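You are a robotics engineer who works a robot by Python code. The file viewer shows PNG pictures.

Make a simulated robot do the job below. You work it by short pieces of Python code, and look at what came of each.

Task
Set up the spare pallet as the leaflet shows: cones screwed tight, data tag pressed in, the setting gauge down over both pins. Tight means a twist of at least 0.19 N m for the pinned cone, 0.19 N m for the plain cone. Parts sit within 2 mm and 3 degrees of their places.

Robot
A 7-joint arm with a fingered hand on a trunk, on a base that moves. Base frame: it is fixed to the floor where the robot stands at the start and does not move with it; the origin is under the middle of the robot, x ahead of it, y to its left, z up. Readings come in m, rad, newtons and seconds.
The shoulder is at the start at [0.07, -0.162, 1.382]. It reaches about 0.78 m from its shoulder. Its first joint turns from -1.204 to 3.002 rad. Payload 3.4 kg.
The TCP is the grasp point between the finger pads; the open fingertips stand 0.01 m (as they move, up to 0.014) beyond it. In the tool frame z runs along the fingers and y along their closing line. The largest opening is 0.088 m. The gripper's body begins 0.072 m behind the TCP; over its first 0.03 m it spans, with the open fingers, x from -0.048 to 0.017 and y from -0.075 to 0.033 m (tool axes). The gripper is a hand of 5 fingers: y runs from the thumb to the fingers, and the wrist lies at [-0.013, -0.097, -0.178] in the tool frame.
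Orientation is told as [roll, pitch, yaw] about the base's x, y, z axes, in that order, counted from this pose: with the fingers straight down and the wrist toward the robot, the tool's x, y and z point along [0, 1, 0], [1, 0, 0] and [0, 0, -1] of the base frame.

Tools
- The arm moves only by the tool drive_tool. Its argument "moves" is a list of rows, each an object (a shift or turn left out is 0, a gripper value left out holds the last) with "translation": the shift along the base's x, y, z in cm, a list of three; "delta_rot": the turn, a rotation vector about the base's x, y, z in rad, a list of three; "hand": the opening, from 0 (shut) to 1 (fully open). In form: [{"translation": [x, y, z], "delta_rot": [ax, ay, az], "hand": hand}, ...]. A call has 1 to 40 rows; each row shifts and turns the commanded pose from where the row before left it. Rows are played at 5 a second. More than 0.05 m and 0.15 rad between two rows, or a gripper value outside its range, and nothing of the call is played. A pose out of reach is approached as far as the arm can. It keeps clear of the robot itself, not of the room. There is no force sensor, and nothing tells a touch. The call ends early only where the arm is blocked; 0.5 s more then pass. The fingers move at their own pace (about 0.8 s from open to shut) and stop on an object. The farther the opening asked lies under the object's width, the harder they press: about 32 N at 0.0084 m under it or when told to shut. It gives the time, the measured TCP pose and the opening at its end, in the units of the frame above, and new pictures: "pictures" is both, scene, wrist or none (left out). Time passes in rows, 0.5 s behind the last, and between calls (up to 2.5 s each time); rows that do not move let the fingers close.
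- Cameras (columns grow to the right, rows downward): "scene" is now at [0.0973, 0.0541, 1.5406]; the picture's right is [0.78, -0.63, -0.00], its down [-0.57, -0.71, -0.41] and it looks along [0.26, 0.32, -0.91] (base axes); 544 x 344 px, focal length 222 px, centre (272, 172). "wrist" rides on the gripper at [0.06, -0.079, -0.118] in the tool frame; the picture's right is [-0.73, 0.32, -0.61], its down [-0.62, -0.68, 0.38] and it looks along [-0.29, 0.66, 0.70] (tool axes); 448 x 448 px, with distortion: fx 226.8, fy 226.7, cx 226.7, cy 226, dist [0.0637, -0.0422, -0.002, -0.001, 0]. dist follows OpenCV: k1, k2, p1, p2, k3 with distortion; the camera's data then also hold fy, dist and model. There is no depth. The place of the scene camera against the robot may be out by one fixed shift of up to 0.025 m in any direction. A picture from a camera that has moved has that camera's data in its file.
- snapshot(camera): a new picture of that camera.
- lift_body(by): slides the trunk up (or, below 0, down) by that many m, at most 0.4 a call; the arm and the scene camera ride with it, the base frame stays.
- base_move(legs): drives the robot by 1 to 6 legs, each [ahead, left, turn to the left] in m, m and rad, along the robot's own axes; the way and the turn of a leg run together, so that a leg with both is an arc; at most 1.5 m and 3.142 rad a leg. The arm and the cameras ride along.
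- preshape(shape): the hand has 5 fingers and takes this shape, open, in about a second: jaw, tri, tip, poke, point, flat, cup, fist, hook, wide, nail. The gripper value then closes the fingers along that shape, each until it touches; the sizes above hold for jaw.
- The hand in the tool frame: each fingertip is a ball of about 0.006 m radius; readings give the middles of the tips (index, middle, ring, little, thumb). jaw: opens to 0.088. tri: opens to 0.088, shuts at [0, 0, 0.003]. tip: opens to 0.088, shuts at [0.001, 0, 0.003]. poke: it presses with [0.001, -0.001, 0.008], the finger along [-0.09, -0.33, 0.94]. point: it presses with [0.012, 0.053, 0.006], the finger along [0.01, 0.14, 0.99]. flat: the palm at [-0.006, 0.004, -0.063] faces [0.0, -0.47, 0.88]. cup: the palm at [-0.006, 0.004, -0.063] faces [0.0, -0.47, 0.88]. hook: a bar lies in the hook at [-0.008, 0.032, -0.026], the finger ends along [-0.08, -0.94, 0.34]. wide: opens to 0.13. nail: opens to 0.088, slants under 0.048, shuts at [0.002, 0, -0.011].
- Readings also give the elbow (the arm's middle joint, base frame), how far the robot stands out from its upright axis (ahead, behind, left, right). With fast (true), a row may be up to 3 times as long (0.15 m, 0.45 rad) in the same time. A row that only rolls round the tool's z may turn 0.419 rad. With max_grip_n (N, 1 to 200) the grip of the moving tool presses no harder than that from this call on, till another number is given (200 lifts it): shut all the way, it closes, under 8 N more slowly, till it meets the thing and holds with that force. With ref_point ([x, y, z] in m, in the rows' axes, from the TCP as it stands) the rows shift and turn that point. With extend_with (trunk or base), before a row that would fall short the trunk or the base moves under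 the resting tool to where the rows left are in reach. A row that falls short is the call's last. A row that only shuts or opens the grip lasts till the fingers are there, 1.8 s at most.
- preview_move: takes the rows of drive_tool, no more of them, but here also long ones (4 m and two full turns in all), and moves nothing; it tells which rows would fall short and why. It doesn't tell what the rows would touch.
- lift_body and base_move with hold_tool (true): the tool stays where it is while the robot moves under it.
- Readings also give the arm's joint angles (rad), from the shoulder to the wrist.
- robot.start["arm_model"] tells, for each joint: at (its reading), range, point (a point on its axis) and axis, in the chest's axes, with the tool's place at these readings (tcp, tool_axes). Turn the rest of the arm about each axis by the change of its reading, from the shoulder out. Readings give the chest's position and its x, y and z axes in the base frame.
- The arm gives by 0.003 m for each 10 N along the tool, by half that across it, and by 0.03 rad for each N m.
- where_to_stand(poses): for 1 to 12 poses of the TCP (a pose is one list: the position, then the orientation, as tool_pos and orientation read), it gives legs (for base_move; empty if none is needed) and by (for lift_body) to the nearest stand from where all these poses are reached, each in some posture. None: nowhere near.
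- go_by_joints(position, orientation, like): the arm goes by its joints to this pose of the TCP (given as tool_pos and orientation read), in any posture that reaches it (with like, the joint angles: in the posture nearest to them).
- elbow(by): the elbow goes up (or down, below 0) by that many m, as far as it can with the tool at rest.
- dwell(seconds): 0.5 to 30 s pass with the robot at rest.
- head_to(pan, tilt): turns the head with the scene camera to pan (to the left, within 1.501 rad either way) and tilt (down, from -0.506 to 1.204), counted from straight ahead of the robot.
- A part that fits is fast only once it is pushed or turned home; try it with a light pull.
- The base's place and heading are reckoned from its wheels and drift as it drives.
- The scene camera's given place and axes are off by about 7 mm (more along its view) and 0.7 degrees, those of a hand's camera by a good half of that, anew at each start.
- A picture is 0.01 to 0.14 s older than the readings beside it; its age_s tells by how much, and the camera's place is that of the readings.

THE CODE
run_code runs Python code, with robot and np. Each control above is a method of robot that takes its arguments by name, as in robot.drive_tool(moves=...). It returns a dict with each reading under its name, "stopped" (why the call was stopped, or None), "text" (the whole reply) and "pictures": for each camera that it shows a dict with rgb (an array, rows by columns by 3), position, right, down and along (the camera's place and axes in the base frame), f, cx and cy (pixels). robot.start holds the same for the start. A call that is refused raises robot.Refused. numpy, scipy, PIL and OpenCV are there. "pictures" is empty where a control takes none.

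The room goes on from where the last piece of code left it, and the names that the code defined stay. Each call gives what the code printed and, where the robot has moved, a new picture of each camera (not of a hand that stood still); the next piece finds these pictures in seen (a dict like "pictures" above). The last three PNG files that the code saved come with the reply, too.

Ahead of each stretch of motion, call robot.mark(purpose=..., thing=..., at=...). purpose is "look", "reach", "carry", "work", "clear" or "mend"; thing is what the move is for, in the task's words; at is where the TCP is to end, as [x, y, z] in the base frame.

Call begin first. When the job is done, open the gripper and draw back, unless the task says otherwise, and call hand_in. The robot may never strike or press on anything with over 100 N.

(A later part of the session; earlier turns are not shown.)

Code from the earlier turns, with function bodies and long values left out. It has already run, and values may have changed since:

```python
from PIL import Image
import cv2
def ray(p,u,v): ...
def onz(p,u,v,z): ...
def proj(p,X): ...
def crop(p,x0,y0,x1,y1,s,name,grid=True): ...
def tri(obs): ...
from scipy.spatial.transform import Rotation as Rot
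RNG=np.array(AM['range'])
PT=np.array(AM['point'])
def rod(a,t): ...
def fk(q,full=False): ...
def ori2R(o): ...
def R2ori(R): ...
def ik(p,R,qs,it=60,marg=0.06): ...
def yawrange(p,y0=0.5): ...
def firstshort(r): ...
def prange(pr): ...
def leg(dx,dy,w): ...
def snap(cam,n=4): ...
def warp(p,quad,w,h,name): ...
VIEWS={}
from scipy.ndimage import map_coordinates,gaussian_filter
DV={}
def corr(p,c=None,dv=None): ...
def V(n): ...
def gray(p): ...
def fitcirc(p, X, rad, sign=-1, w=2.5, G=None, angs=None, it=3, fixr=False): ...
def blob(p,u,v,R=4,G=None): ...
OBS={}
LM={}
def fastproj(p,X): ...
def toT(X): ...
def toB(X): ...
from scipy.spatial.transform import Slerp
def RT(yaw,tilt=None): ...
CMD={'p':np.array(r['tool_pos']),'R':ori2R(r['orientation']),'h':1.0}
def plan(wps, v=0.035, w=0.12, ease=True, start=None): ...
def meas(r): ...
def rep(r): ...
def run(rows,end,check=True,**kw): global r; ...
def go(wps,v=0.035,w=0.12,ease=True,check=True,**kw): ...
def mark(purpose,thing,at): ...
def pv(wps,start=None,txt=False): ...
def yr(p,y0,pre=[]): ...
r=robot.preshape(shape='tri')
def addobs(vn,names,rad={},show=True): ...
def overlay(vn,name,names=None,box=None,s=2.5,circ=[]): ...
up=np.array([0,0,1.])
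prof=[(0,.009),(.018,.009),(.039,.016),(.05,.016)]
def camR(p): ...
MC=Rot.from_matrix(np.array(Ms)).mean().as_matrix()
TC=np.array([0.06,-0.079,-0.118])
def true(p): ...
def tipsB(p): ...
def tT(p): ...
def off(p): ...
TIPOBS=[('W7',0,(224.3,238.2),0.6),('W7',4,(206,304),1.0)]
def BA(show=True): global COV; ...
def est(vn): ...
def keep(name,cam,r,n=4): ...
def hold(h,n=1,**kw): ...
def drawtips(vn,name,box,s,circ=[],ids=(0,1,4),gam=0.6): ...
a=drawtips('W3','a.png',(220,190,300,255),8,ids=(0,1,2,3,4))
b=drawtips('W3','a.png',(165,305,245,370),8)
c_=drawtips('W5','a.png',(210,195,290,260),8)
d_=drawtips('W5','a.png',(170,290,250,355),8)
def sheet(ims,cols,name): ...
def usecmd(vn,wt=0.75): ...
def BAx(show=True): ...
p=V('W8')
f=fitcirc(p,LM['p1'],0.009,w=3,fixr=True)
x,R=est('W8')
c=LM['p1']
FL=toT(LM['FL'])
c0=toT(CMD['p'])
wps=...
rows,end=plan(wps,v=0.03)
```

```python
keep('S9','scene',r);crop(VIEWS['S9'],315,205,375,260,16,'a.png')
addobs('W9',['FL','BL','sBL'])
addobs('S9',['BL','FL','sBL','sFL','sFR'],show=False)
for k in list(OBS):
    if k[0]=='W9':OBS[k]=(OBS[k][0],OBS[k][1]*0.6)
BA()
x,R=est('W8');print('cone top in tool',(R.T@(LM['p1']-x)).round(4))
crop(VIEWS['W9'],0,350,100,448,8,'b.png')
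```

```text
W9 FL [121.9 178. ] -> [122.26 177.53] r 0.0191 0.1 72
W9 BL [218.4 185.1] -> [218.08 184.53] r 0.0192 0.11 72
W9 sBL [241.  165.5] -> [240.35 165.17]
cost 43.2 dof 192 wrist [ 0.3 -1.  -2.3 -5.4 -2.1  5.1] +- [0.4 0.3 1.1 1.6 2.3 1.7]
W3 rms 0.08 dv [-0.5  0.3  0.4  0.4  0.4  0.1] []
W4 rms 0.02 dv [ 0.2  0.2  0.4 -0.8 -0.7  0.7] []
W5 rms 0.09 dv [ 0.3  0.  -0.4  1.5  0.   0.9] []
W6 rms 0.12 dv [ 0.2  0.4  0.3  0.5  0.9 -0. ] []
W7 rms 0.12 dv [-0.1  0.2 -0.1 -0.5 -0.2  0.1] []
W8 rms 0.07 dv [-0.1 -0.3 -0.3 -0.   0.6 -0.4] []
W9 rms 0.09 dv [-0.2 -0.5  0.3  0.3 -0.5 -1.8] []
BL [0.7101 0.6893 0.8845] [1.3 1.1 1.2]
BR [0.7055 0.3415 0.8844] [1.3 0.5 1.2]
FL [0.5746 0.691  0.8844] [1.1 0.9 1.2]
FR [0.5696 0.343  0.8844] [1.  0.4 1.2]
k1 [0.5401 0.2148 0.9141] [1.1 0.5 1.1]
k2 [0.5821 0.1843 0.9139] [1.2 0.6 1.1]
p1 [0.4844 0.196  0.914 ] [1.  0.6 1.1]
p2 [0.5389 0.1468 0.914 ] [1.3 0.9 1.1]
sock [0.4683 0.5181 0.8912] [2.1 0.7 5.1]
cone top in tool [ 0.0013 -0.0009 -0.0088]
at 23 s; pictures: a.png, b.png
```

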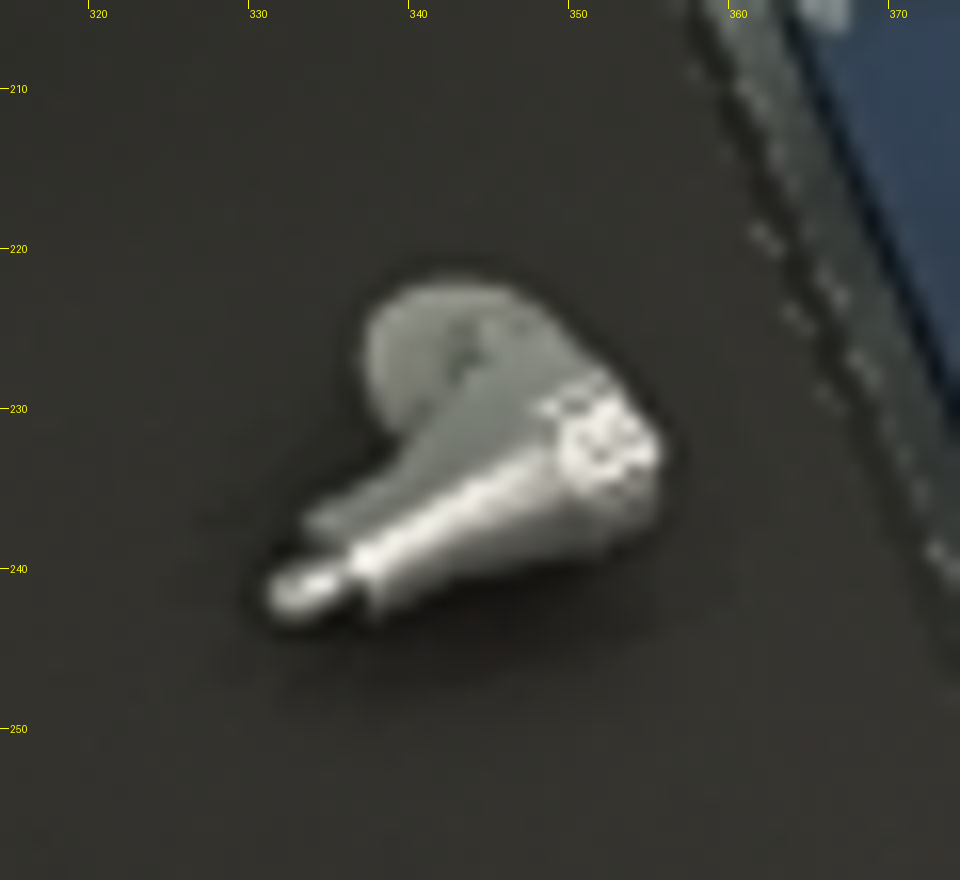

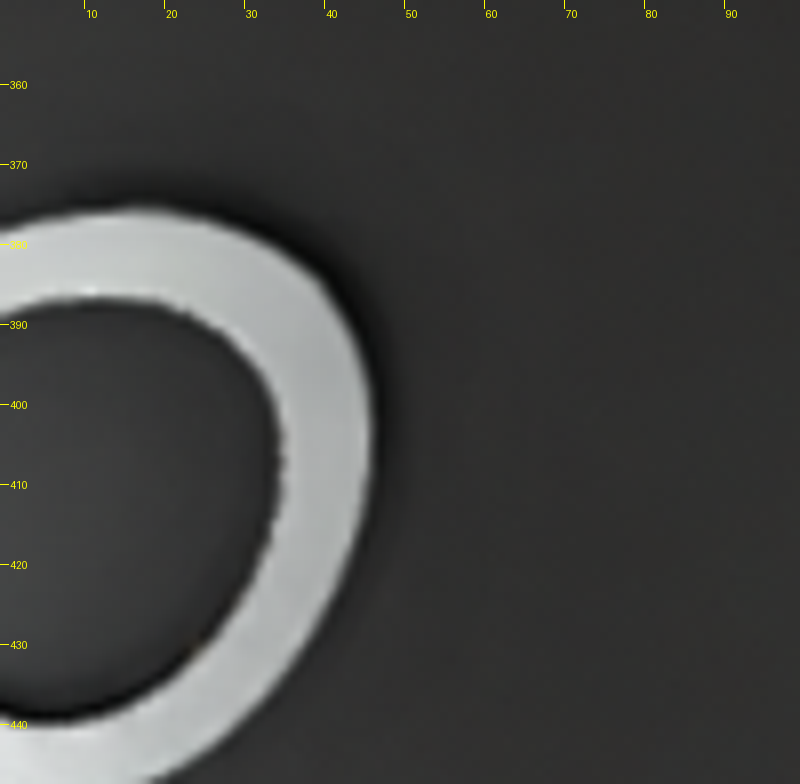

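```python
def drawtipsS(sn,wn,R=22,s=12):
    from PIL import ImageDraw
    p=V(sn);p['rgb']=(255*(VIEWS[sn]['f32']/255)**0.55).clip(0,255).astype(np.uint8)
    x,Rr=est(wn);T=x+VIEWS[wn]['tips']@Rr.T;c=proj(p,x)[0].round().astype(int);box=(c[0]-R,c[1]-R,c[0]+R,c[1]+R)
    overlay(p,'t.png',names=[],box=box,s=s);im=Image.open('t.png').copy();d=ImageDraw.Draw(im)
    for X in T[[0,1,4]]:
        uv=proj(p,X)[0];rr=0.006*p['f']/((X-p['position'])@p['along'])*s;x_,y_=(uv[0]-box[0]+.5)*s,(uv[1]-box[1]+.5)*s
        d.ellipse([x_-rr,y_-rr,x_+rr,y_+rr],outline=(255,0,0))
    return im
addobs('S8',['BL','FL','BR','FR','sBL','sFL','sFR'],show=False);BA(False)
ims=[drawtipsS(a,b) for a,b in(('S3','W3'),('S4','W4'),('S5','W5'),('S6','W6'),('S8','W8'),('S9','W9'))]
sheet(ims,3,'a.png')
drawtips('W9','b.png',(190,225,270,305),11)
import os;os.remove('t.png')
```

```text
cost 43.8 dof 206 wrist [ 0.3 -1.  -2.3 -5.4 -2.1  5.1] +- [0.4 0.3 1.1 1.6 2.3 1.7]
at 23 s; pictures: a.png, b.png
```

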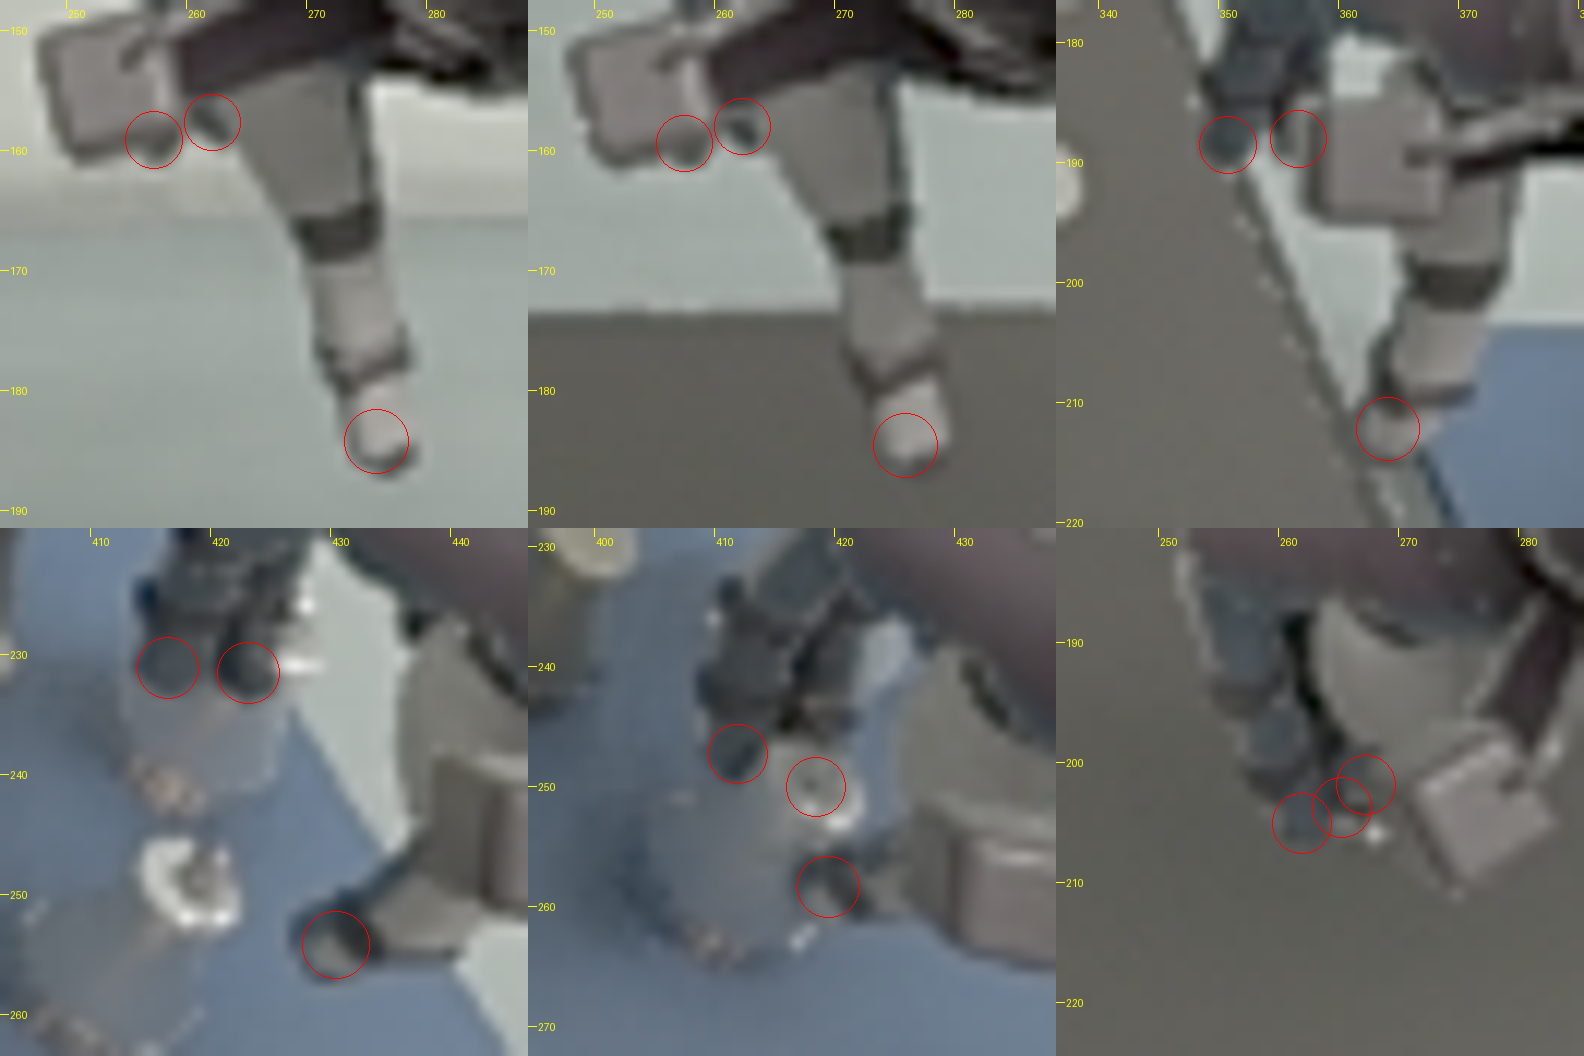

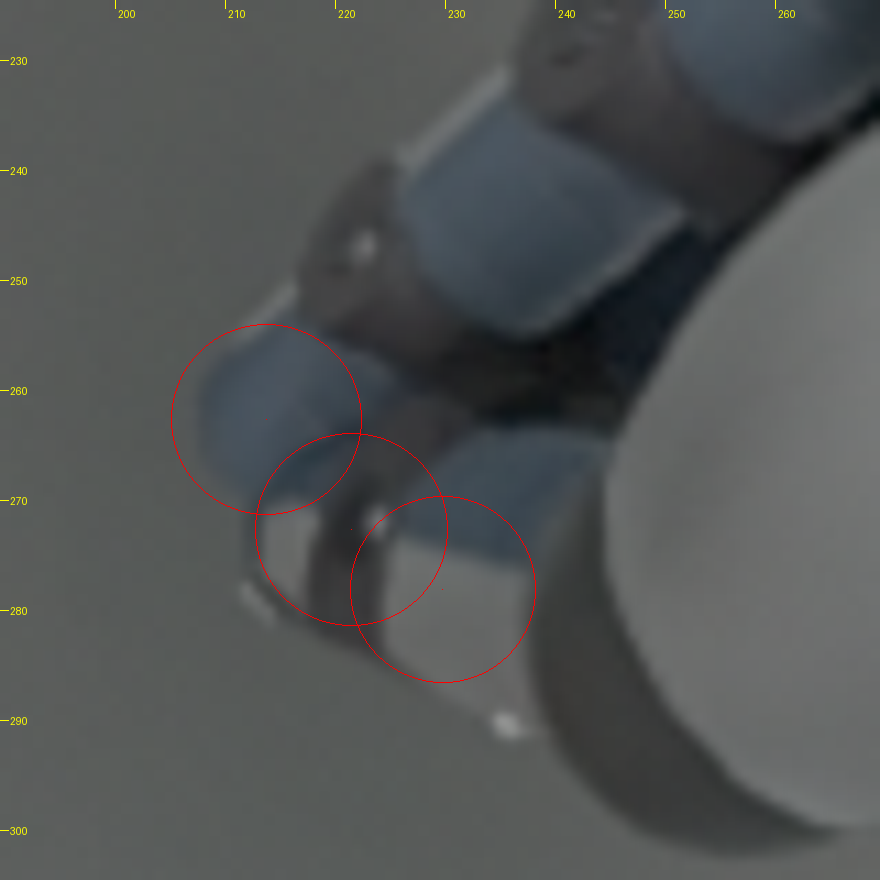

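```python
PROF=[(0,.016),(.012,.016),(.032,.009),(.05,.009)];PIN=[(.05,.004),(.058,.004),(.062,.002)]
def conepts(base,ax,pin=True,n=24):
    ax=ax/np.linalg.norm(ax);e1=np.cross(ax,[0.3,0.1,1.]);e1/=np.linalg.norm(e1);e2=np.cross(ax,e1);A=np.linspace(0,2*np.pi,n,endpoint=False)
    ring=lambda h,rr:base+h*ax+rr*(np.outer(np.cos(A),e1)+np.outer(np.sin(A),e2))
    segs=[np.vstack([ring(*a),ring(*b)]) for P in([PROF,PIN] if pin else [PROF]) for a,b in zip(P[:-1],P[1:])]
    return segs
def conemask(p,base,ax,box,s,pin=True):
    M=np.zeros((int((box[3]-box[1])*s),int((box[2]-box[0])*s)),np.uint8)
    for sg in conepts(base,ax,pin,48):
        uv=(fastproj(p,sg)-box[:2]+.5)*s-.5;cv2.fillConvexPoly(M,cv2.convexHull(np.round(uv*16).astype(np.int32)),255,shift=4)
    return M
def drawcone(vn,name,box,s,cones,gam=0.7,pin=True):
    p=V(vn);p['rgb']=(255*(VIEWS[vn]['f32']/255)**gam).clip(0,255).astype(np.uint8)
    im=np.array(crop(p,*box,s,name))
    for base,ax in cones:
        M=conemask(p,base,ax,np.array(box),s,pin);e=cv2.morphologyEx(M,cv2.MORPH_GRADIENT,np.ones((2,2),np.uint8))>0
        yy,xx=np.nonzero(e);k=((yy//4+xx//4)%2==0);im[yy[k],xx[k]]=(0,255,0)
    Image.fromarray(im).save(name);return Image.fromarray(im)
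ZP=0.8844;SL=np.arctan(0.007/0.038)
def lying(x):
    ax=toB([np.cos(x[2])*np.cos(SL),np.sin(x[2])*np.cos(SL),-np.sin(SL)])
    return toB([x[0],x[1],ZP+0.016*np.cos(SL)+0.012*np.sin(SL)]),ax
p=V('S9');box=np.array([322,215,364,252]);G=gray(p)[box[1]:box[3],box[0]:box[2]]
tgt=np.clip((G-50)/55,0,1)
yy,xx=np.mgrid[box[1]:box[3],box[0]:box[2]];dc=proj(p,LM['FR'])[0];wt=np.hypot((xx-dc[0]),(yy-dc[1]))>8.5
from scipy.optimize import minimize
def cost(x):
    M=conemask(p,*lying(x*[1e-3,1e-3,.02]),box,8).astype(np.float32)/255;M=gaussian_filter(cv2.resize(M,(box[2]-box[0],box[3]-box[1]),interpolation=cv2.INTER_AREA),0.5)
    return (((M-tgt)*wt)**2).sum()
b=toT(onz(p,352.5,231,ZP+.018));t_=toT(onz(p,332,241.8,ZP+.007));x0=np.array([b[0]*1e3,b[1]*1e3,np.arctan2(*(t_-b)[[1,0]])/.02])
so=minimize(cost,x0,method='Nelder-Mead',options={'initial_simplex':np.vstack([x0,x0+2*np.eye(3)])});LY=so.x*[1e-3,1e-3,.02];print(b,t_,LY,so.fun)
drawcone('S9','a.png',tuple(box),20,[lying(LY)])
ax=toT(lying(LY)[1]);d=toT(LM['FR'])-toT(lying(LY)[0]);print('stud along/side',d[:2]@ax[:2]/np.cos(SL),np.cross(ax[:2],d[:2])/np.cos(SL))
yawL=LY[2]-np.pi/2;gp=toT(lying(LY)[0])+0.027*ax;print(yawL,gp)
for tl in(25,35,45):
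    Rg=RT(yawL,[0,-np.radians(tl),0]);print(tl,toT(-Rg[:,2]).round(2))
    ap=gp-0.07*toT(Rg[:,2])
    print(pv([([0.59,0.45,0.99],RT(yawL,[0,-np.radians(tl)/2,0])),(ap,Rg),(gp,Rg),(gp+[0,0,0.03],Rg),([0.62,0.46,0.94],RT(yawL)),([0.63,0.54,0.93],RT(yawL,[0,np.radians(50),0])),([0.63,0.54,0.915],RT(yawL,[0,np.radians(65),0]))],txt=True))
```

```text
[0.54944804 0.33192575 0.9024    ] [0.52746507 0.38934687 0.8914    ] [0.55300227 0.33338264 2.01044749] 6.227713584899902
stud along/side 0.0016632373522319605 -0.019074234324604238
0.43965116738519017 [0.54170058 0.35741067 0.89741781]
25 [-0.18  0.38  0.91]
(2, 'would fall short: row 2, 3, 7 (row 2: joint 4, 6 at its end (1 is at the shoulder); short by 0.027 m and 0.07 rad; another posture of the arm reaches the last pose; with extend_with the robot looks for a place from which the rows are in reach)\nfingertips at th')
35 [-0.24  0.52  0.82]
(2, 'would fall short: row 2, 3, 4, 5, 7 (row 2: joint 3, 4, 6 at its end (1 is at the shoulder); short by 0.041 m and 0.14 rad; another posture of the arm reaches the last pose; with extend_with the robot looks for a place from which the rows are in reach)\nfingert')
45 [-0.3   0.64  0.71]
(2, 'would fall short: row 2, 3, 4, 5, 7 (row 2: joint 3, 6 at its end (1 is at the shoulder); short by 0.065 m and 0.262 rad; another posture of the arm reaches the last pose; with extend_with the robot looks for a place from which the rows are in reach)\nfingertip')
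at 23 s; pictures: scene, wrist, a.png
```

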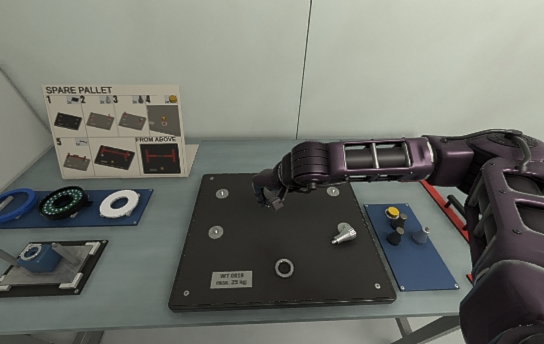

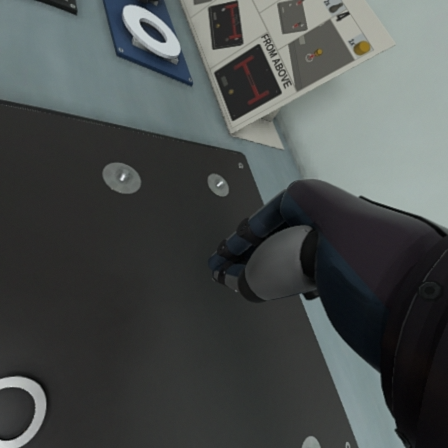

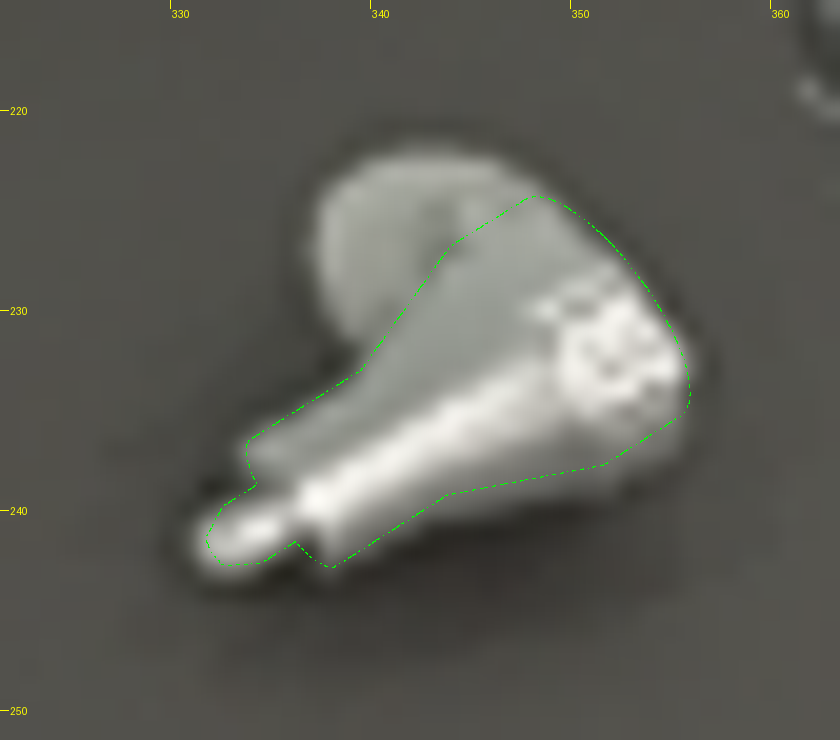

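```python
def tl_(yaw,deg):return RT(yaw,[0,np.radians(deg),0])
for dz in(0,0.06,0.12,0.18):
  for tl in(15,25,35,45):
    Rg=tl_(yawL,-tl);D=np.array([0,0,-dz]);ap=gp+[0,0,0.045]
    w=[([0.585,0.56,0.985],0.75),([0.58,0.44,0.96],tl_(yawL,-tl/2)),(ap,Rg),(gp,Rg),(gp+[0,0,0.025],Rg),([0.60,0.44,0.93],RT(yawL))]+[([0.61,0.46,0.92],tl_(yawL,a)) for a in(30,40,50,60,70,80)]
    n,t_=pv([(np.array(a)+D,b) for a,b in w],txt=True);print(dz,tl,t_[:130].split('\n')[0])
```

```text
0 15 would fall short: row 4, 9, 10, 11, 12 (row 4: joint 5 at its end (1 is at the shoulder); short by 0.009 m and 0.0 rad; another po
0 25 would fall short: row 4, 9, 10, 11, 12 (row 4: joint 4, 5 at its end (1 is at the shoulder); short by 0.045 m and 0.0 rad; another
0 35 would fall short: row 3, 4, 5, 6, 9, 10, 11, 12 (row 3: joint 3, 4, 5, 6 at its end (1 is at the shoulder); short by 0.022 m and 0
0 45 would fall short: row 3, 4, 5, 6, 9, 10, 11, 12 (row 3: joint 3, 6 at its end (1 is at the shoulder); short by 0.062 m and 0.262 r
0.06 15 would fall short: row 8, 9, 10, 11, 12 (row 8: joint 7 at its end (1 is at the shoulder); short by 0.002 m and 0.105 rad; another 
0.06 25 would fall short: row 3, 4, 5, 8, 9, 10, 11, 12 (row 3: joint 5 at its end (1 is at the shoulder); short by 0.056 m and 0.122 rad;
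0.06 35 would fall short: row 3, 4, 5, 6, 8, 9, 10, 11, 12 (row 3: joint 5 at its end (1 is at the shoulder); short by 0.072 m and 0.244 r
0.06 45 would fall short: row 3, 4, 5, 6 (row 3: joint 3, 5 at its end (1 is at the shoulder); short by 0.08 m and 0.332 rad; another post
0.12 15 would fall short: row 4, 8, 9, 10, 11, 12 (row 4: joint 5, 7 at its end (1 is at the shoulder); short by 0.022 m and 0.017 rad; th
0.12 25 would fall short: row 3, 4, 5, 6, 8, 9, 10, 11, 12 (row 3: joint 5 at its end (1 is at the shoulder); short by 0.093 m and 0.227 r
0.12 35 would fall short: row 2, 3, 4, 5, 6, 8, 9, 10, 11, 12 (row 2: joint 5 at its end (1 is at the shoulder); short by 0.026 m and 0.08
0.12 45 would fall short: row 2, 3, 4, 5, 6 (row 2: joint 5 at its end (1 is at the shoulder); short by 0.039 m and 0.157 rad; the last po
0.18 15 would fall short: row 2, 3, 4, 5, 7, 8, 9, 10, 11, 12 (row 2: joint 5 at its end (1 is at the shoulder); short by 0.004 m and 0.01
0.18 25 would fall short: row 2, 3, 4, 5, 6, 7, 8, 9, 10, 11, 12 (row 2: joint 5 at its end (1 is at the shoulder); short by 0.047 m and 0
0.18 35 would fall short: row 2, 3, 4, 5, 6, 7, 8, 9, 10, 11, 12 (row 2: joint 5 at its end (1 is at the shoulder); short by 0.066 m and 0
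0.18 45 would fall short: row 2, 3, 4, 5, 6, 7, 8, 9, 10, 11, 12 (row 2: joint 5 at its end (1 is at the shoulder); short by 0.077 m and 0
at 23 s; pictures: scene, wrist
```

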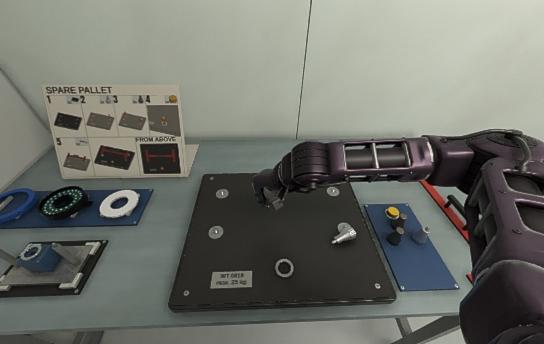

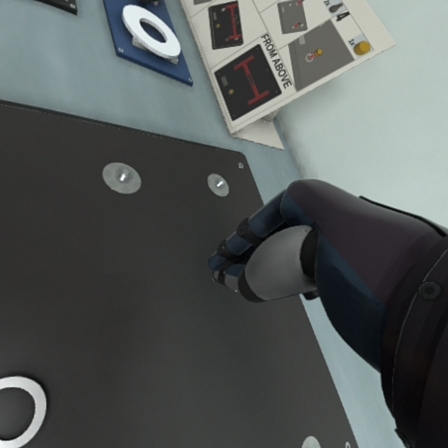

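```python
print(r['joint angles'],r['chest position'])
CH=np.array(r['chest position']);CR=np.array(r['chest axes']).T
def toC(p,R,dz=0):return CR.T@(toB(p)-CH-[0,0,dz]),CR.T@R
qn=np.array(r['joint angles']);x,Rx=fk(qn);print(toT(CH+CR@x))
SH=PT[1];WT=np.array([-0.013,-0.097,-0.178])
L1=np.linalg.norm(PT[3]-PT[1]);L2=np.linalg.norm(PT[5]-PT[3])
rng=np.random.default_rng(0)
def sols(p,R,dz=0,n=30):
    pc,Rc=toC(p,R,dz);out=[]
    for i in range(n):
        qs=np.array([rng.uniform(.3,2.4),rng.uniform(.3,2.3),rng.uniform(-2.3,-.5),2.0,rng.uniform(-2.7,2.7),rng.uniform(-1.3,1.3),rng.uniform(-2.8,2.8)])
        q,ok=ik(pc,Rc,qs,50,0.08)
        if ok:
            e=fk(q,True)[2][3]
            out.append((np.minimum(q-RNG[:,0],RNG[:,1]-q).min(),q,toT(CH+CR@e)))
    return out
def best(p,R,dz=0,n=30):
    s=sols(p,R,dz,n);o=[]
    for sg in(1,-1):
        t=[a for a in s if a[1][5]*sg>0 and a[2][2]>1.0]
        if t:
            a=max(t,key=lambda a:a[0]);o.append((round(a[0],2),a[1].round(2).tolist(),round(a[2][2],2)))
        else:o.append(None)
    return o
for tl in(10,25,40):print('pick',tl,best(gp,tl_(yawL,-tl)))
for yw in(-1.2,-0.6,0,0.44,1.0,1.6):print('set',yw,best([0.62,0.5,0.912],tl_(yw,60)))
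```

```text
[1.405, 1.098, -1.621, 2.175, -2.238, 0.99, -2.25] [-0.1055, 0.5352, 1.2296]
[0.58303536 0.5608615  0.98732486]
pick 10 [(np.float64(0.1), [-0.99, 2.42, -0.32, 2.3, 2.77, 0.89, -0.59], np.float64(1.33)), (np.float64(0.21), [1.42, 1.59, -2.12, 2.3, 0.29, -0.84, 1.19], np.float64(1.21))]
pick 25 [None, (np.float64(0.14), [1.58, 1.42, -2.38, 2.37, 0.1, -1.21, 1.3], np.float64(1.21))]
pick 40 [None, None]
set -1.2 [None, None]
set -0.6 [(np.float64(0.18), [0.67, 1.16, -1.48, 2.11, 2.68, 1.1, -0.05], np.float64(1.11)), (np.float64(0.14), [1.32, 1.07, -2.3, 2.11, -0.45, -1.25, -2.86], np.float64(1.17))]
set 0 [(np.float64(0.69), [0.4, 1.26, -1.06, 1.82, 1.98, 0.14, 0.39], np.float64(1.13)), (np.float64(0.69), [0.13, 1.18, -0.68, 1.82, 0.22, -0.05, 2.05], np.float64(1.1))]
set 0.44 [(np.float64(0.73), [0.95, 1.19, -1.61, 1.46, 0.05, 0.55, 2.27], np.float64(1.15)), (np.float64(0.31), [0.42, 1.11, -0.83, 1.46, 2.55, -0.62, -0.41], np.float64(1.1))]
set 1.0 [(np.float64(0.09), [1.19, 0.83, -1.92, 0.8, -0.05, 1.32, 2.22], np.float64(1.14)), None]
set 1.6 [None, None]
at 23 s; pictures: none, as the robot has not moved
```

```python
def track(path,qs,dz=0):
    # follow poses with a null-space pull away from the limits
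    q=qs.copy();out=[]
    for p,R in path:
        pc,Rc=toC(p,R,dz)
        for k in range(3):
            m=(q-RNG.mean(1))/(0.5*(RNG[:,1]-RNG[:,0]));x,Rx,ps,ax=fk(q,True);J=np.vstack([np.cross(ax,x-ps).T,ax.T]);N=np.linalg.svd(J)[2][-1]
            q=q+N*np.clip(-0.6*N@(m**5),-.08,.08)
            q,ok=ik(pc,Rc,q,30,0.05)
        if not ok:break
        out.append(q.copy())
    return out
def yrange(p,y0,sg,dz=0):
    s=[a for a in sols(p,RT(y0),dz,40) if a[1][5]*sg>0 and a[2][2]>1.05 and a[1][0]>0.3]
    if not s:return None
    q=max(s,key=lambda a:a[0])[1]
    return [round(y0+d*0.1*(len(track([(p,RT(y0+d*0.1*i)) for i in range(35)],q,dz))-1),1) for d in(-1,1)],q.round(2).tolist()
for k,y0 in(('FL',0.6),('BL',0.3),('BR',0.),('FR',0.3),('p2',0.1),('k1',0.1),('k2',0.1)):
    p=np.r_[toT(LM[k])[:2],0.895 if k.isupper() else 0.875]
    print(k,yrange(p,y0,1),yrange(p,y0,-1))
```

```text
FL ([-1.2, 1.4], [1.54, 0.5, -2.1, 1.86, -2.54, 0.95, -1.52]) ([-1.2, 2.9], [1.52, 0.51, -2.07, 1.86, 0.6, -0.97, 1.6])
BL ([-0.9, 0.9], [1.5, 0.38, -2.04, 1.28, -2.23, 0.82, -1.73]) ([-0.9, 1.7], [1.46, 0.4, -1.98, 1.28, 0.89, -0.85, 1.38])
BR ([-1.7, 0.5], [1.27, 1.28, -1.75, 1.65, -2.38, 0.74, -1.94]) ([-1.7, 1.7], [1.36, 1.28, -1.86, 1.65, 0.76, -0.72, 1.23])
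FR ([-0.6, 1.9], [1.73, 1.62, -2.36, 2.14, -2.64, 0.65, -1.97]) ([-0.6, 2.9], [1.53, 1.61, -2.16, 2.14, 0.49, -0.65, 1.19])
p2 ([-0.6, 1.8], [0.45, 1.84, -1.51, 1.76, 2.25, 0.15, -0.43]) ([-2.3, 1.8], [0.76, 1.84, -1.73, 1.76, -0.31, -0.09, 2.06])
k1 ([-1.1, 1.7], [1.44, 1.87, -2.17, 1.97, -2.62, 0.41, -2.04]) ([-1.1, 2.4], [0.42, 1.8, -1.4, 1.97, -0.11, -0.34, 1.94])
k2 ([-1.6, 1.2], [1.22, 1.76, -1.96, 1.76, -2.36, 0.27, -2.22]) ([-1.6, 1.8], [0.52, 1.74, -1.4, 1.76, 0.35, -0.19, 1.46])
at 23 s; pictures: none, as the robot has not moved
```

```python
pe=np.array([0.575,0.39,1.0]);Re=tl_(yawL,0)
s=[a for a in sols(pe,Re,0,60) if a[1][5]<0 and a[2][2]>1.05 and a[1][0]>0.8]
qe=max(s,key=lambda a:a[0])[1];print(qe.round(2))
HP=np.array([[0,0,0.01],[0.075,-0.09,-0.11],[-0.048,0.06,0],[0.02,0.06,0],[-0.048,-0.07,-0.08]])
for t in np.linspace(0,1,11):
    x,Rx=fk(qn+(qe-qn)*t);P=toT(CH+(x+HP@Rx.T)@CR.T);print(round(t,1),P[0].round(3),P[:,2].min().round(3),P[:,0].max().round(3))
Rg=tl_(yawL,-25)
def seg(a,b,n):
    S=Slerp([0,1],Rot.from_matrix([a[1],b[1]]));return [(np.array(a[0])+(np.array(b[0])-a[0])*t,S(t).as_matrix()) for t in np.linspace(0,1,n+1)[1:]]
W=[(pe,Re),(gp+[0.005,0.008,0.04],tl_(yawL,-18)),(gp,Rg),(gp+[0.005,0.01,0.025],tl_(yawL,-20)),([0.60,0.45,0.93],tl_(0.3,25)),([0.62,0.5,0.912],tl_(0.2,65))]
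path=sum([seg(a,b,5) for a,b in zip(W[:-1],W[1:])],[]);Q=track(path,qe);print(len(Q),len(path));print(np.round(Q[::2],2))
```

```text
[ 2.12  1.65 -2.31  2.29  0.99 -0.95  0.76]
0.0 [0.583 0.561 0.977] 0.977 0.66
0.1 [0.532 0.589 0.997] 0.973 0.605
0.2 [0.506 0.615 1.042] 0.986 0.565
0.3 [0.514 0.63  1.099] 1.024 0.569
0.4 [0.552 0.624 1.149] 1.078 0.605
0.5 [0.605 0.594 1.175] 1.113 0.626
0.6 [0.654 0.544 1.17 ] 1.117 0.654
0.7 [0.68  0.487 1.136] 1.092 0.68
0.8 [0.674 0.436 1.084] 1.076 0.703
0.9 [0.636 0.402 1.031] 1.031 0.7
1.0 [0.575 0.39  0.99 ] 0.99 0.65
25 25
[[ 1.92  1.64 -2.18  2.33  0.86 -0.95  0.83]
 [ 1.52  1.61 -1.92  2.38  0.6  -1.    0.97]
 [ 1.13  1.56 -1.69  2.42  0.36 -1.1   1.09]
 [ 0.91  1.52 -1.55  2.41  0.26 -1.15  1.13]
 [ 0.75  1.48 -1.46  2.39  0.16 -1.2   1.15]
 [ 0.66  1.47 -1.37  2.38  0.15 -1.21  1.14]
 [ 0.63  1.49 -1.29  2.39  0.22 -1.18  1.12]
 [ 0.62  1.51 -1.23  2.4   0.28 -1.15  1.1 ]
 [ 0.64  1.51 -1.15  2.27  0.54 -0.87  1.13]
 [ 0.64  1.47 -1.1   2.1   0.83 -0.6   1.09]
 [ 0.61  1.41 -1.1   1.94  1.17 -0.34  0.92]
 [ 0.37  1.31 -0.88  1.79  2.05 -0.21  0.13]
 [ 0.02  0.97 -0.32  1.62  2.17 -0.47 -0.07]]
at 23 s; pictures: none, as the robot has not moved
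```

```python
mark('mend','fallen pinned cone',pe)
qe2=Q[0]
r=robot.go_by_joints(position=[float(x) for x in toB(pe)],orientation=[float(x) for x in R2ori(Re)],like=[float(x) for x in qe2])
CMD.update(p=toB(pe),R=Re);rep(r);print(r['text'])
keep('W10','wrist',r);drawcone('W10','a.png',(0,0,448,448),2.5,[lying(LY)])
```

```text
t 27.6 p [0.5743 0.3894 0.9993] o [ 0.    -0.002  0.437] err mm [-0.7 -0.6 -0.7] mrad [ 1. -2. -2.] gap 0.0 stop None
time_s: 27.6
tool_pos: [0.3954, 0.5702, 0.9993]
orientation: [0.0, -0.002, 0.806]
finger_gap: 0.0
shape: tri
fingertips: [[0.0068, 0.0017, 0.0036], [-0.0085, -0.0012, 0.0023], [-0.021, -0.0042, -0.0551], [-0.0309, -0.0041, -0.0585], [-0.0003, -0.0026, 0.001]]
joint angles: [1.449, 1.632, -1.635, 2.306, 0.995, -0.929, 0.799]
elbow: [0.2714, 0.2407, 1.2194]
trunk travel left (down, up): [-0.714, 0.226]
robot x, y, heading: [-0.1062, 0.5345, 0.746]
stands out: [0.43, 0.261, 0.261, 0.539]
chest position: [-0.1062, 0.5336, 1.2226]
chest axes: [[0.7355, 0.6775, 0.0], [-0.6775, 0.7355, 0.0023], [0.0016, -0.0017, 1.0]]
head pan, tilt: [-0.419, 0.749]
at 28 s; pictures: scene, wrist, a.png
```

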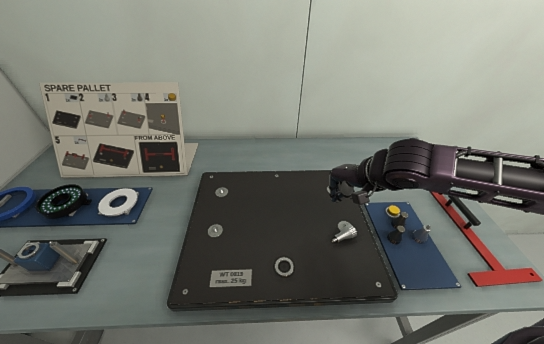

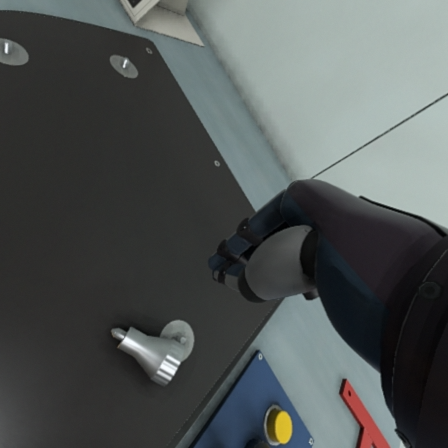

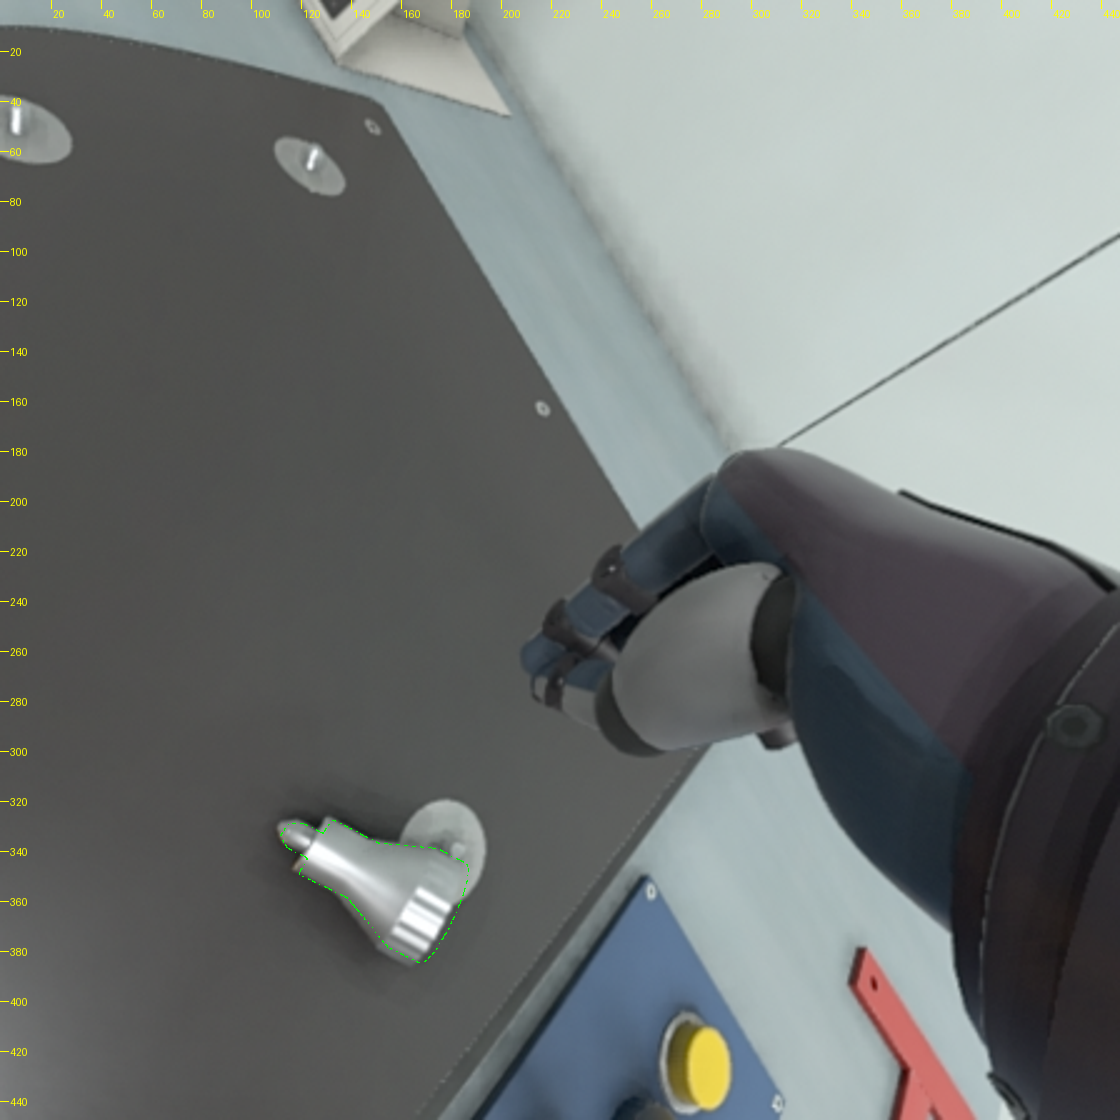

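```python
addobs('W10',['FL','BL','sBL','sBM'])
OBS['W10','tBL']=(blob(VIEWS['W10'],259.8,356,R=4),0.4)
for k in list(OBS):
    if k[0]=='W10':OBS[k]=(OBS[k][0],OBS[k][1]*0.6)
BA()
print('est-cmd',toT(est('W10')[0]-CMD['p'])*1e3)
p=V('W10');box=np.array([104,315,200,392]);G=gray(p)[box[1]:box[3],box[0]:box[2]];print(G[5,5],G[45,50])
tgt=np.clip((G-52)/45,0,1)
yy,xx=np.mgrid[box[1]:box[3],box[0]:box[2]];dc=proj(p,LM['FR'])[0];wt=np.hypot((xx-dc[0])/19,(yy-dc[1])/24)>1
x0=LY/[1e-3,1e-3,.02]
so=minimize(cost,x0,method='Nelder-Mead',options={'initial_simplex':np.vstack([x0,x0+np.eye(3)])});LY=so.x*[1e-3,1e-3,.02];print(LY,so.fun)
drawcone('W10','a.png',tuple(box),12,[lying(LY)])
ax=toT(lying(LY)[1]);yawL=LY[2]-np.pi/2;gp=toT(lying(LY)[0])+0.024*ax;print(yawL,gp)
for tl in(20,25,30):
  for yw,ps in((0.0,[0.62,0.5]),(0.3,[0.62,0.5]),(0.3,[0.62,0.58]),(-0.3,[0.62,0.5])):
    w=[(gp+[0.005,0.008,0.04],tl_(yawL,-tl*.7)),(gp,tl_(yawL,-tl)),(gp+[0.005,0.01,0.025],tl_(yawL,-tl*.8)),([0.60,0.45,0.94],tl_((yawL+yw)/2,20))]+[(ps+[0.915],tl_(yw,a)) for a in(50,60,70,75)]
    print(tl,yw,ps,pv(w,txt=True)[1][:120].split('\n')[0])
```

```text
W10 FL [ 7.  51.1] -> [ 6.55 50.82] r 0.0192 0.12 42
W10 BL [124.2  66.6] -> [123.85  66.14] r 0.0192 0.11 72
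W10 sBL [149.   50.8] -> [148.56  50.38]
W10 sBM [216.6 163.5] -> [216.6  163.01]
cost 52.1 dof 216 wrist [ 0.1 -1.  -2.3 -5.3 -1.2  6. ] +- [0.4 0.3 1.1 1.6 2.1 1.6]
W10 rms 0.1 dv [-0.6 -0.3 -0.7  1.6  0.8 -3.1] []
W3 rms 0.07 dv [-0.6  0.3  0.6  0.1  0.2  0.9] []
W4 rms 0.03 dv [ 0.3  0.2  0.5 -1.2 -0.9  1.5] []
W5 rms 0.16 dv [ 0.4  0.1 -0.4  1.  -0.3  1.5] []
W6 rms 0.12 dv [0.2 0.4 0.3 0.2 0.9 0.2] []
W7 rms 0.12 dv [-0.   0.2 -0.1 -0.7 -0.   0.4] []
W8 rms 0.06 dv [-0.1 -0.3 -0.2 -0.1  0.8 -0.2] []
W9 rms 0.08 dv [-0.2 -0.4  0.3  0.3 -0.5 -1.6] []
BL [0.7104 0.6894 0.8846] [1.3 1.  1.2]
BR [0.7057 0.3414 0.8845] [1.3 0.5 1.2]
FL [0.5747 0.6911 0.8845] [1.  0.9 1.2]
FR [0.5697 0.343  0.8845] [1.  0.4 1.2]
k1 [0.5402 0.2148 0.9141] [1.1 0.5 1.1]
k2 [0.5822 0.1842 0.9139] [1.2 0.6 1.1]
p1 [0.4844 0.196  0.9141] [1.  0.6 1.1]
p2 [0.539  0.1467 0.914 ] [1.3 0.9 1.1]
sock [0.4684 0.5182 0.8911] [2.1 0.7 5.1]
est-cmd [-1.03424437  0.14134511 -0.74838857]
44.916668 170.08333
[0.55095288 0.33507165 1.99848738] 67.09494018554688
0.42769105736177715 [0.5411631  0.35654851 0.8979613 ]
20 0.0 [0.62, 0.5] every row is in reach
20 0.3 [0.62, 0.5] every row is in reach
20 0.3 [0.62, 0.58] every row is in reach
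20 -0.3 [0.62, 0.5] every row is in reach
25 0.0 [0.62, 0.5] every row is in reach
25 0.3 [0.62, 0.5] every row is in reach
25 0.3 [0.62, 0.58] every row is in reach
25 -0.3 [0.62, 0.5] every row is in reach
30 0.0 [0.62, 0.5] every row is in reach
30 0.3 [0.62, 0.5] every row is in reach
30 0.3 [0.62, 0.58] every row is in reach
30 -0.3 [0.62, 0.5] every row is in reach
at 28 s; pictures: scene, wrist, a.png
```

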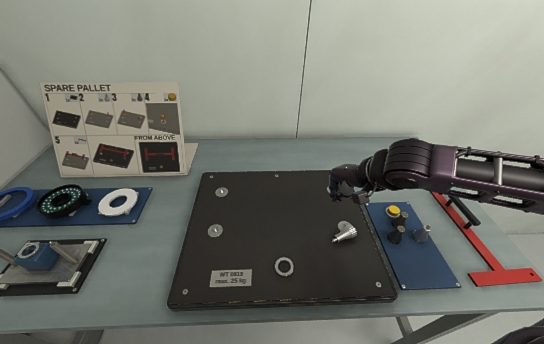

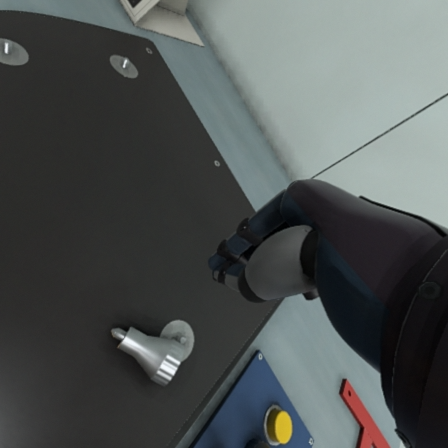

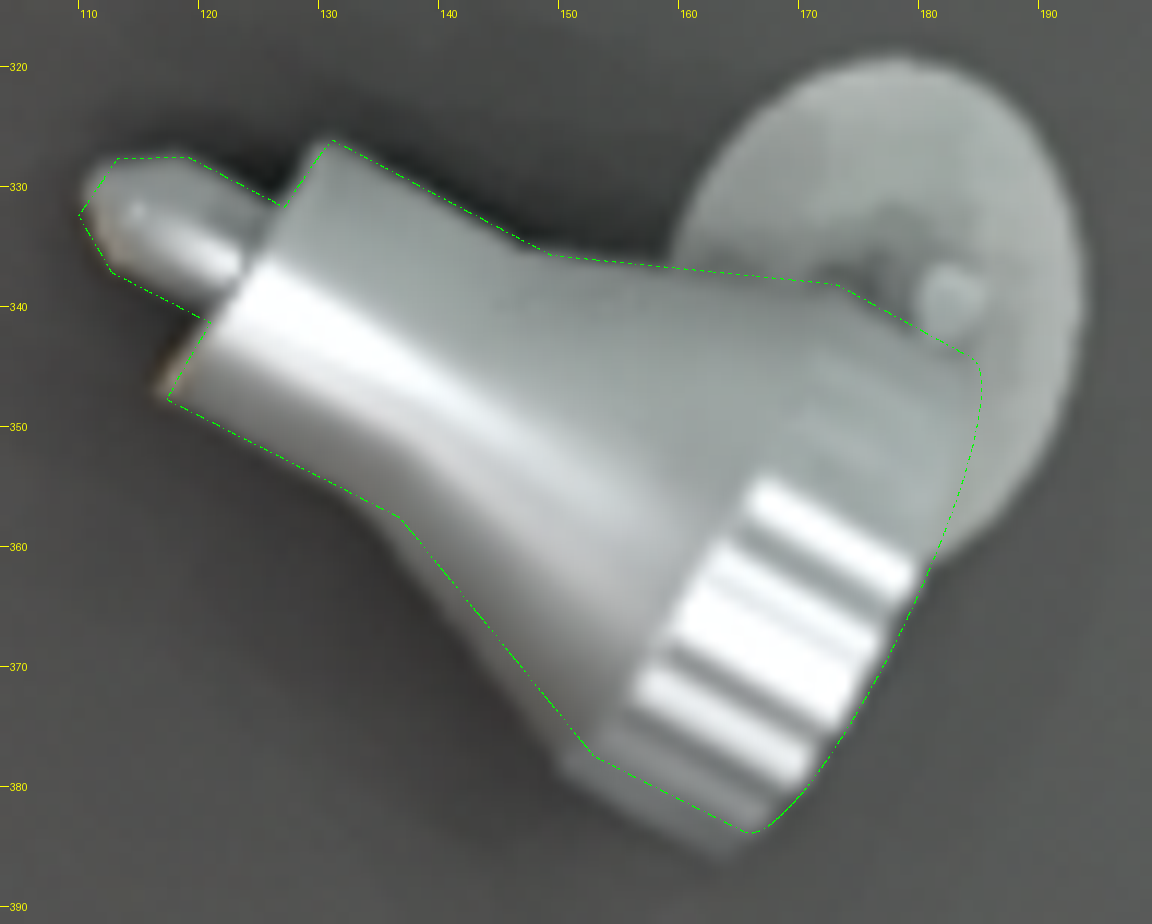

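```python
PROF[:]=[(0,.0168),(.0125,.0168),(.034,.009),(.05,.009)];SL=np.arctan(0.0078/0.0375)
def lying(x):
    ax=toB([np.cos(x[2])*np.cos(SL),np.sin(x[2])*np.cos(SL),-np.sin(SL)])
    return toB([x[0],x[1],ZP+0.0168*np.cos(SL)+0.0125*np.sin(SL)]),ax
tgt=np.clip((G-46)/30,0,1)
x0=LY/[1e-3,1e-3,.02]
so=minimize(cost,x0,method='Nelder-Mead',options={'initial_simplex':np.vstack([x0,x0+np.eye(3)])});LY=so.x*[1e-3,1e-3,.02];print(LY,so.fun)
drawcone('W10','b.png',tuple(box),8,[lying(LY)])
CMD['p']=CMD['p']+toB([-0.0005,0,-0.0005])
ax=toT(lying(LY)[1]);yawL=LY[2]-np.pi/2;Rg=tl_(yawL,-28);gp=toT(lying(LY)[0])+0.033*ax-0.002*toT(Rg[:,2]);print(yawL,gp)
mark('mend','fallen pinned cone',gp)
go([(gp+[0.005,0.012,0.05],tl_(yawL,-20),0.45),(gp+[0,0.003,0.02],Rg,0.45),(gp,Rg,0.42)],v=0.02,w=0.1)
print(r['joint angles'],r['fingertips'])
keep('W11','wrist',r);drawcone('W11','a.png',(130,170,310,350),6,[lying(LY)])
```

```text
[0.55004    0.33503903 1.97869375] 157.8678436279297
0.40789741916854627 [0.5368514  0.36555875 0.89843921]
t 29.8 p [0.5368 0.3663 0.9013] o [-0.493 -0.009  0.407] err mm [-0.1  0.7  2.9] mrad [ -0. -10.  -1.] gap 0.037 stop None
[1.108, 1.375, -1.887, 2.407, 0.093, -1.388, 1.244] [[0.0073, 0.0228, 0.0024], [-0.0067, 0.0251, 0.0034], [-0.0216, -0.0062, -0.047], [-0.0311, -0.0074, -0.051], [0.0, -0.0256, 0.0016]]
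at 30 s; pictures: scene, wrist, b.png, a.png
```

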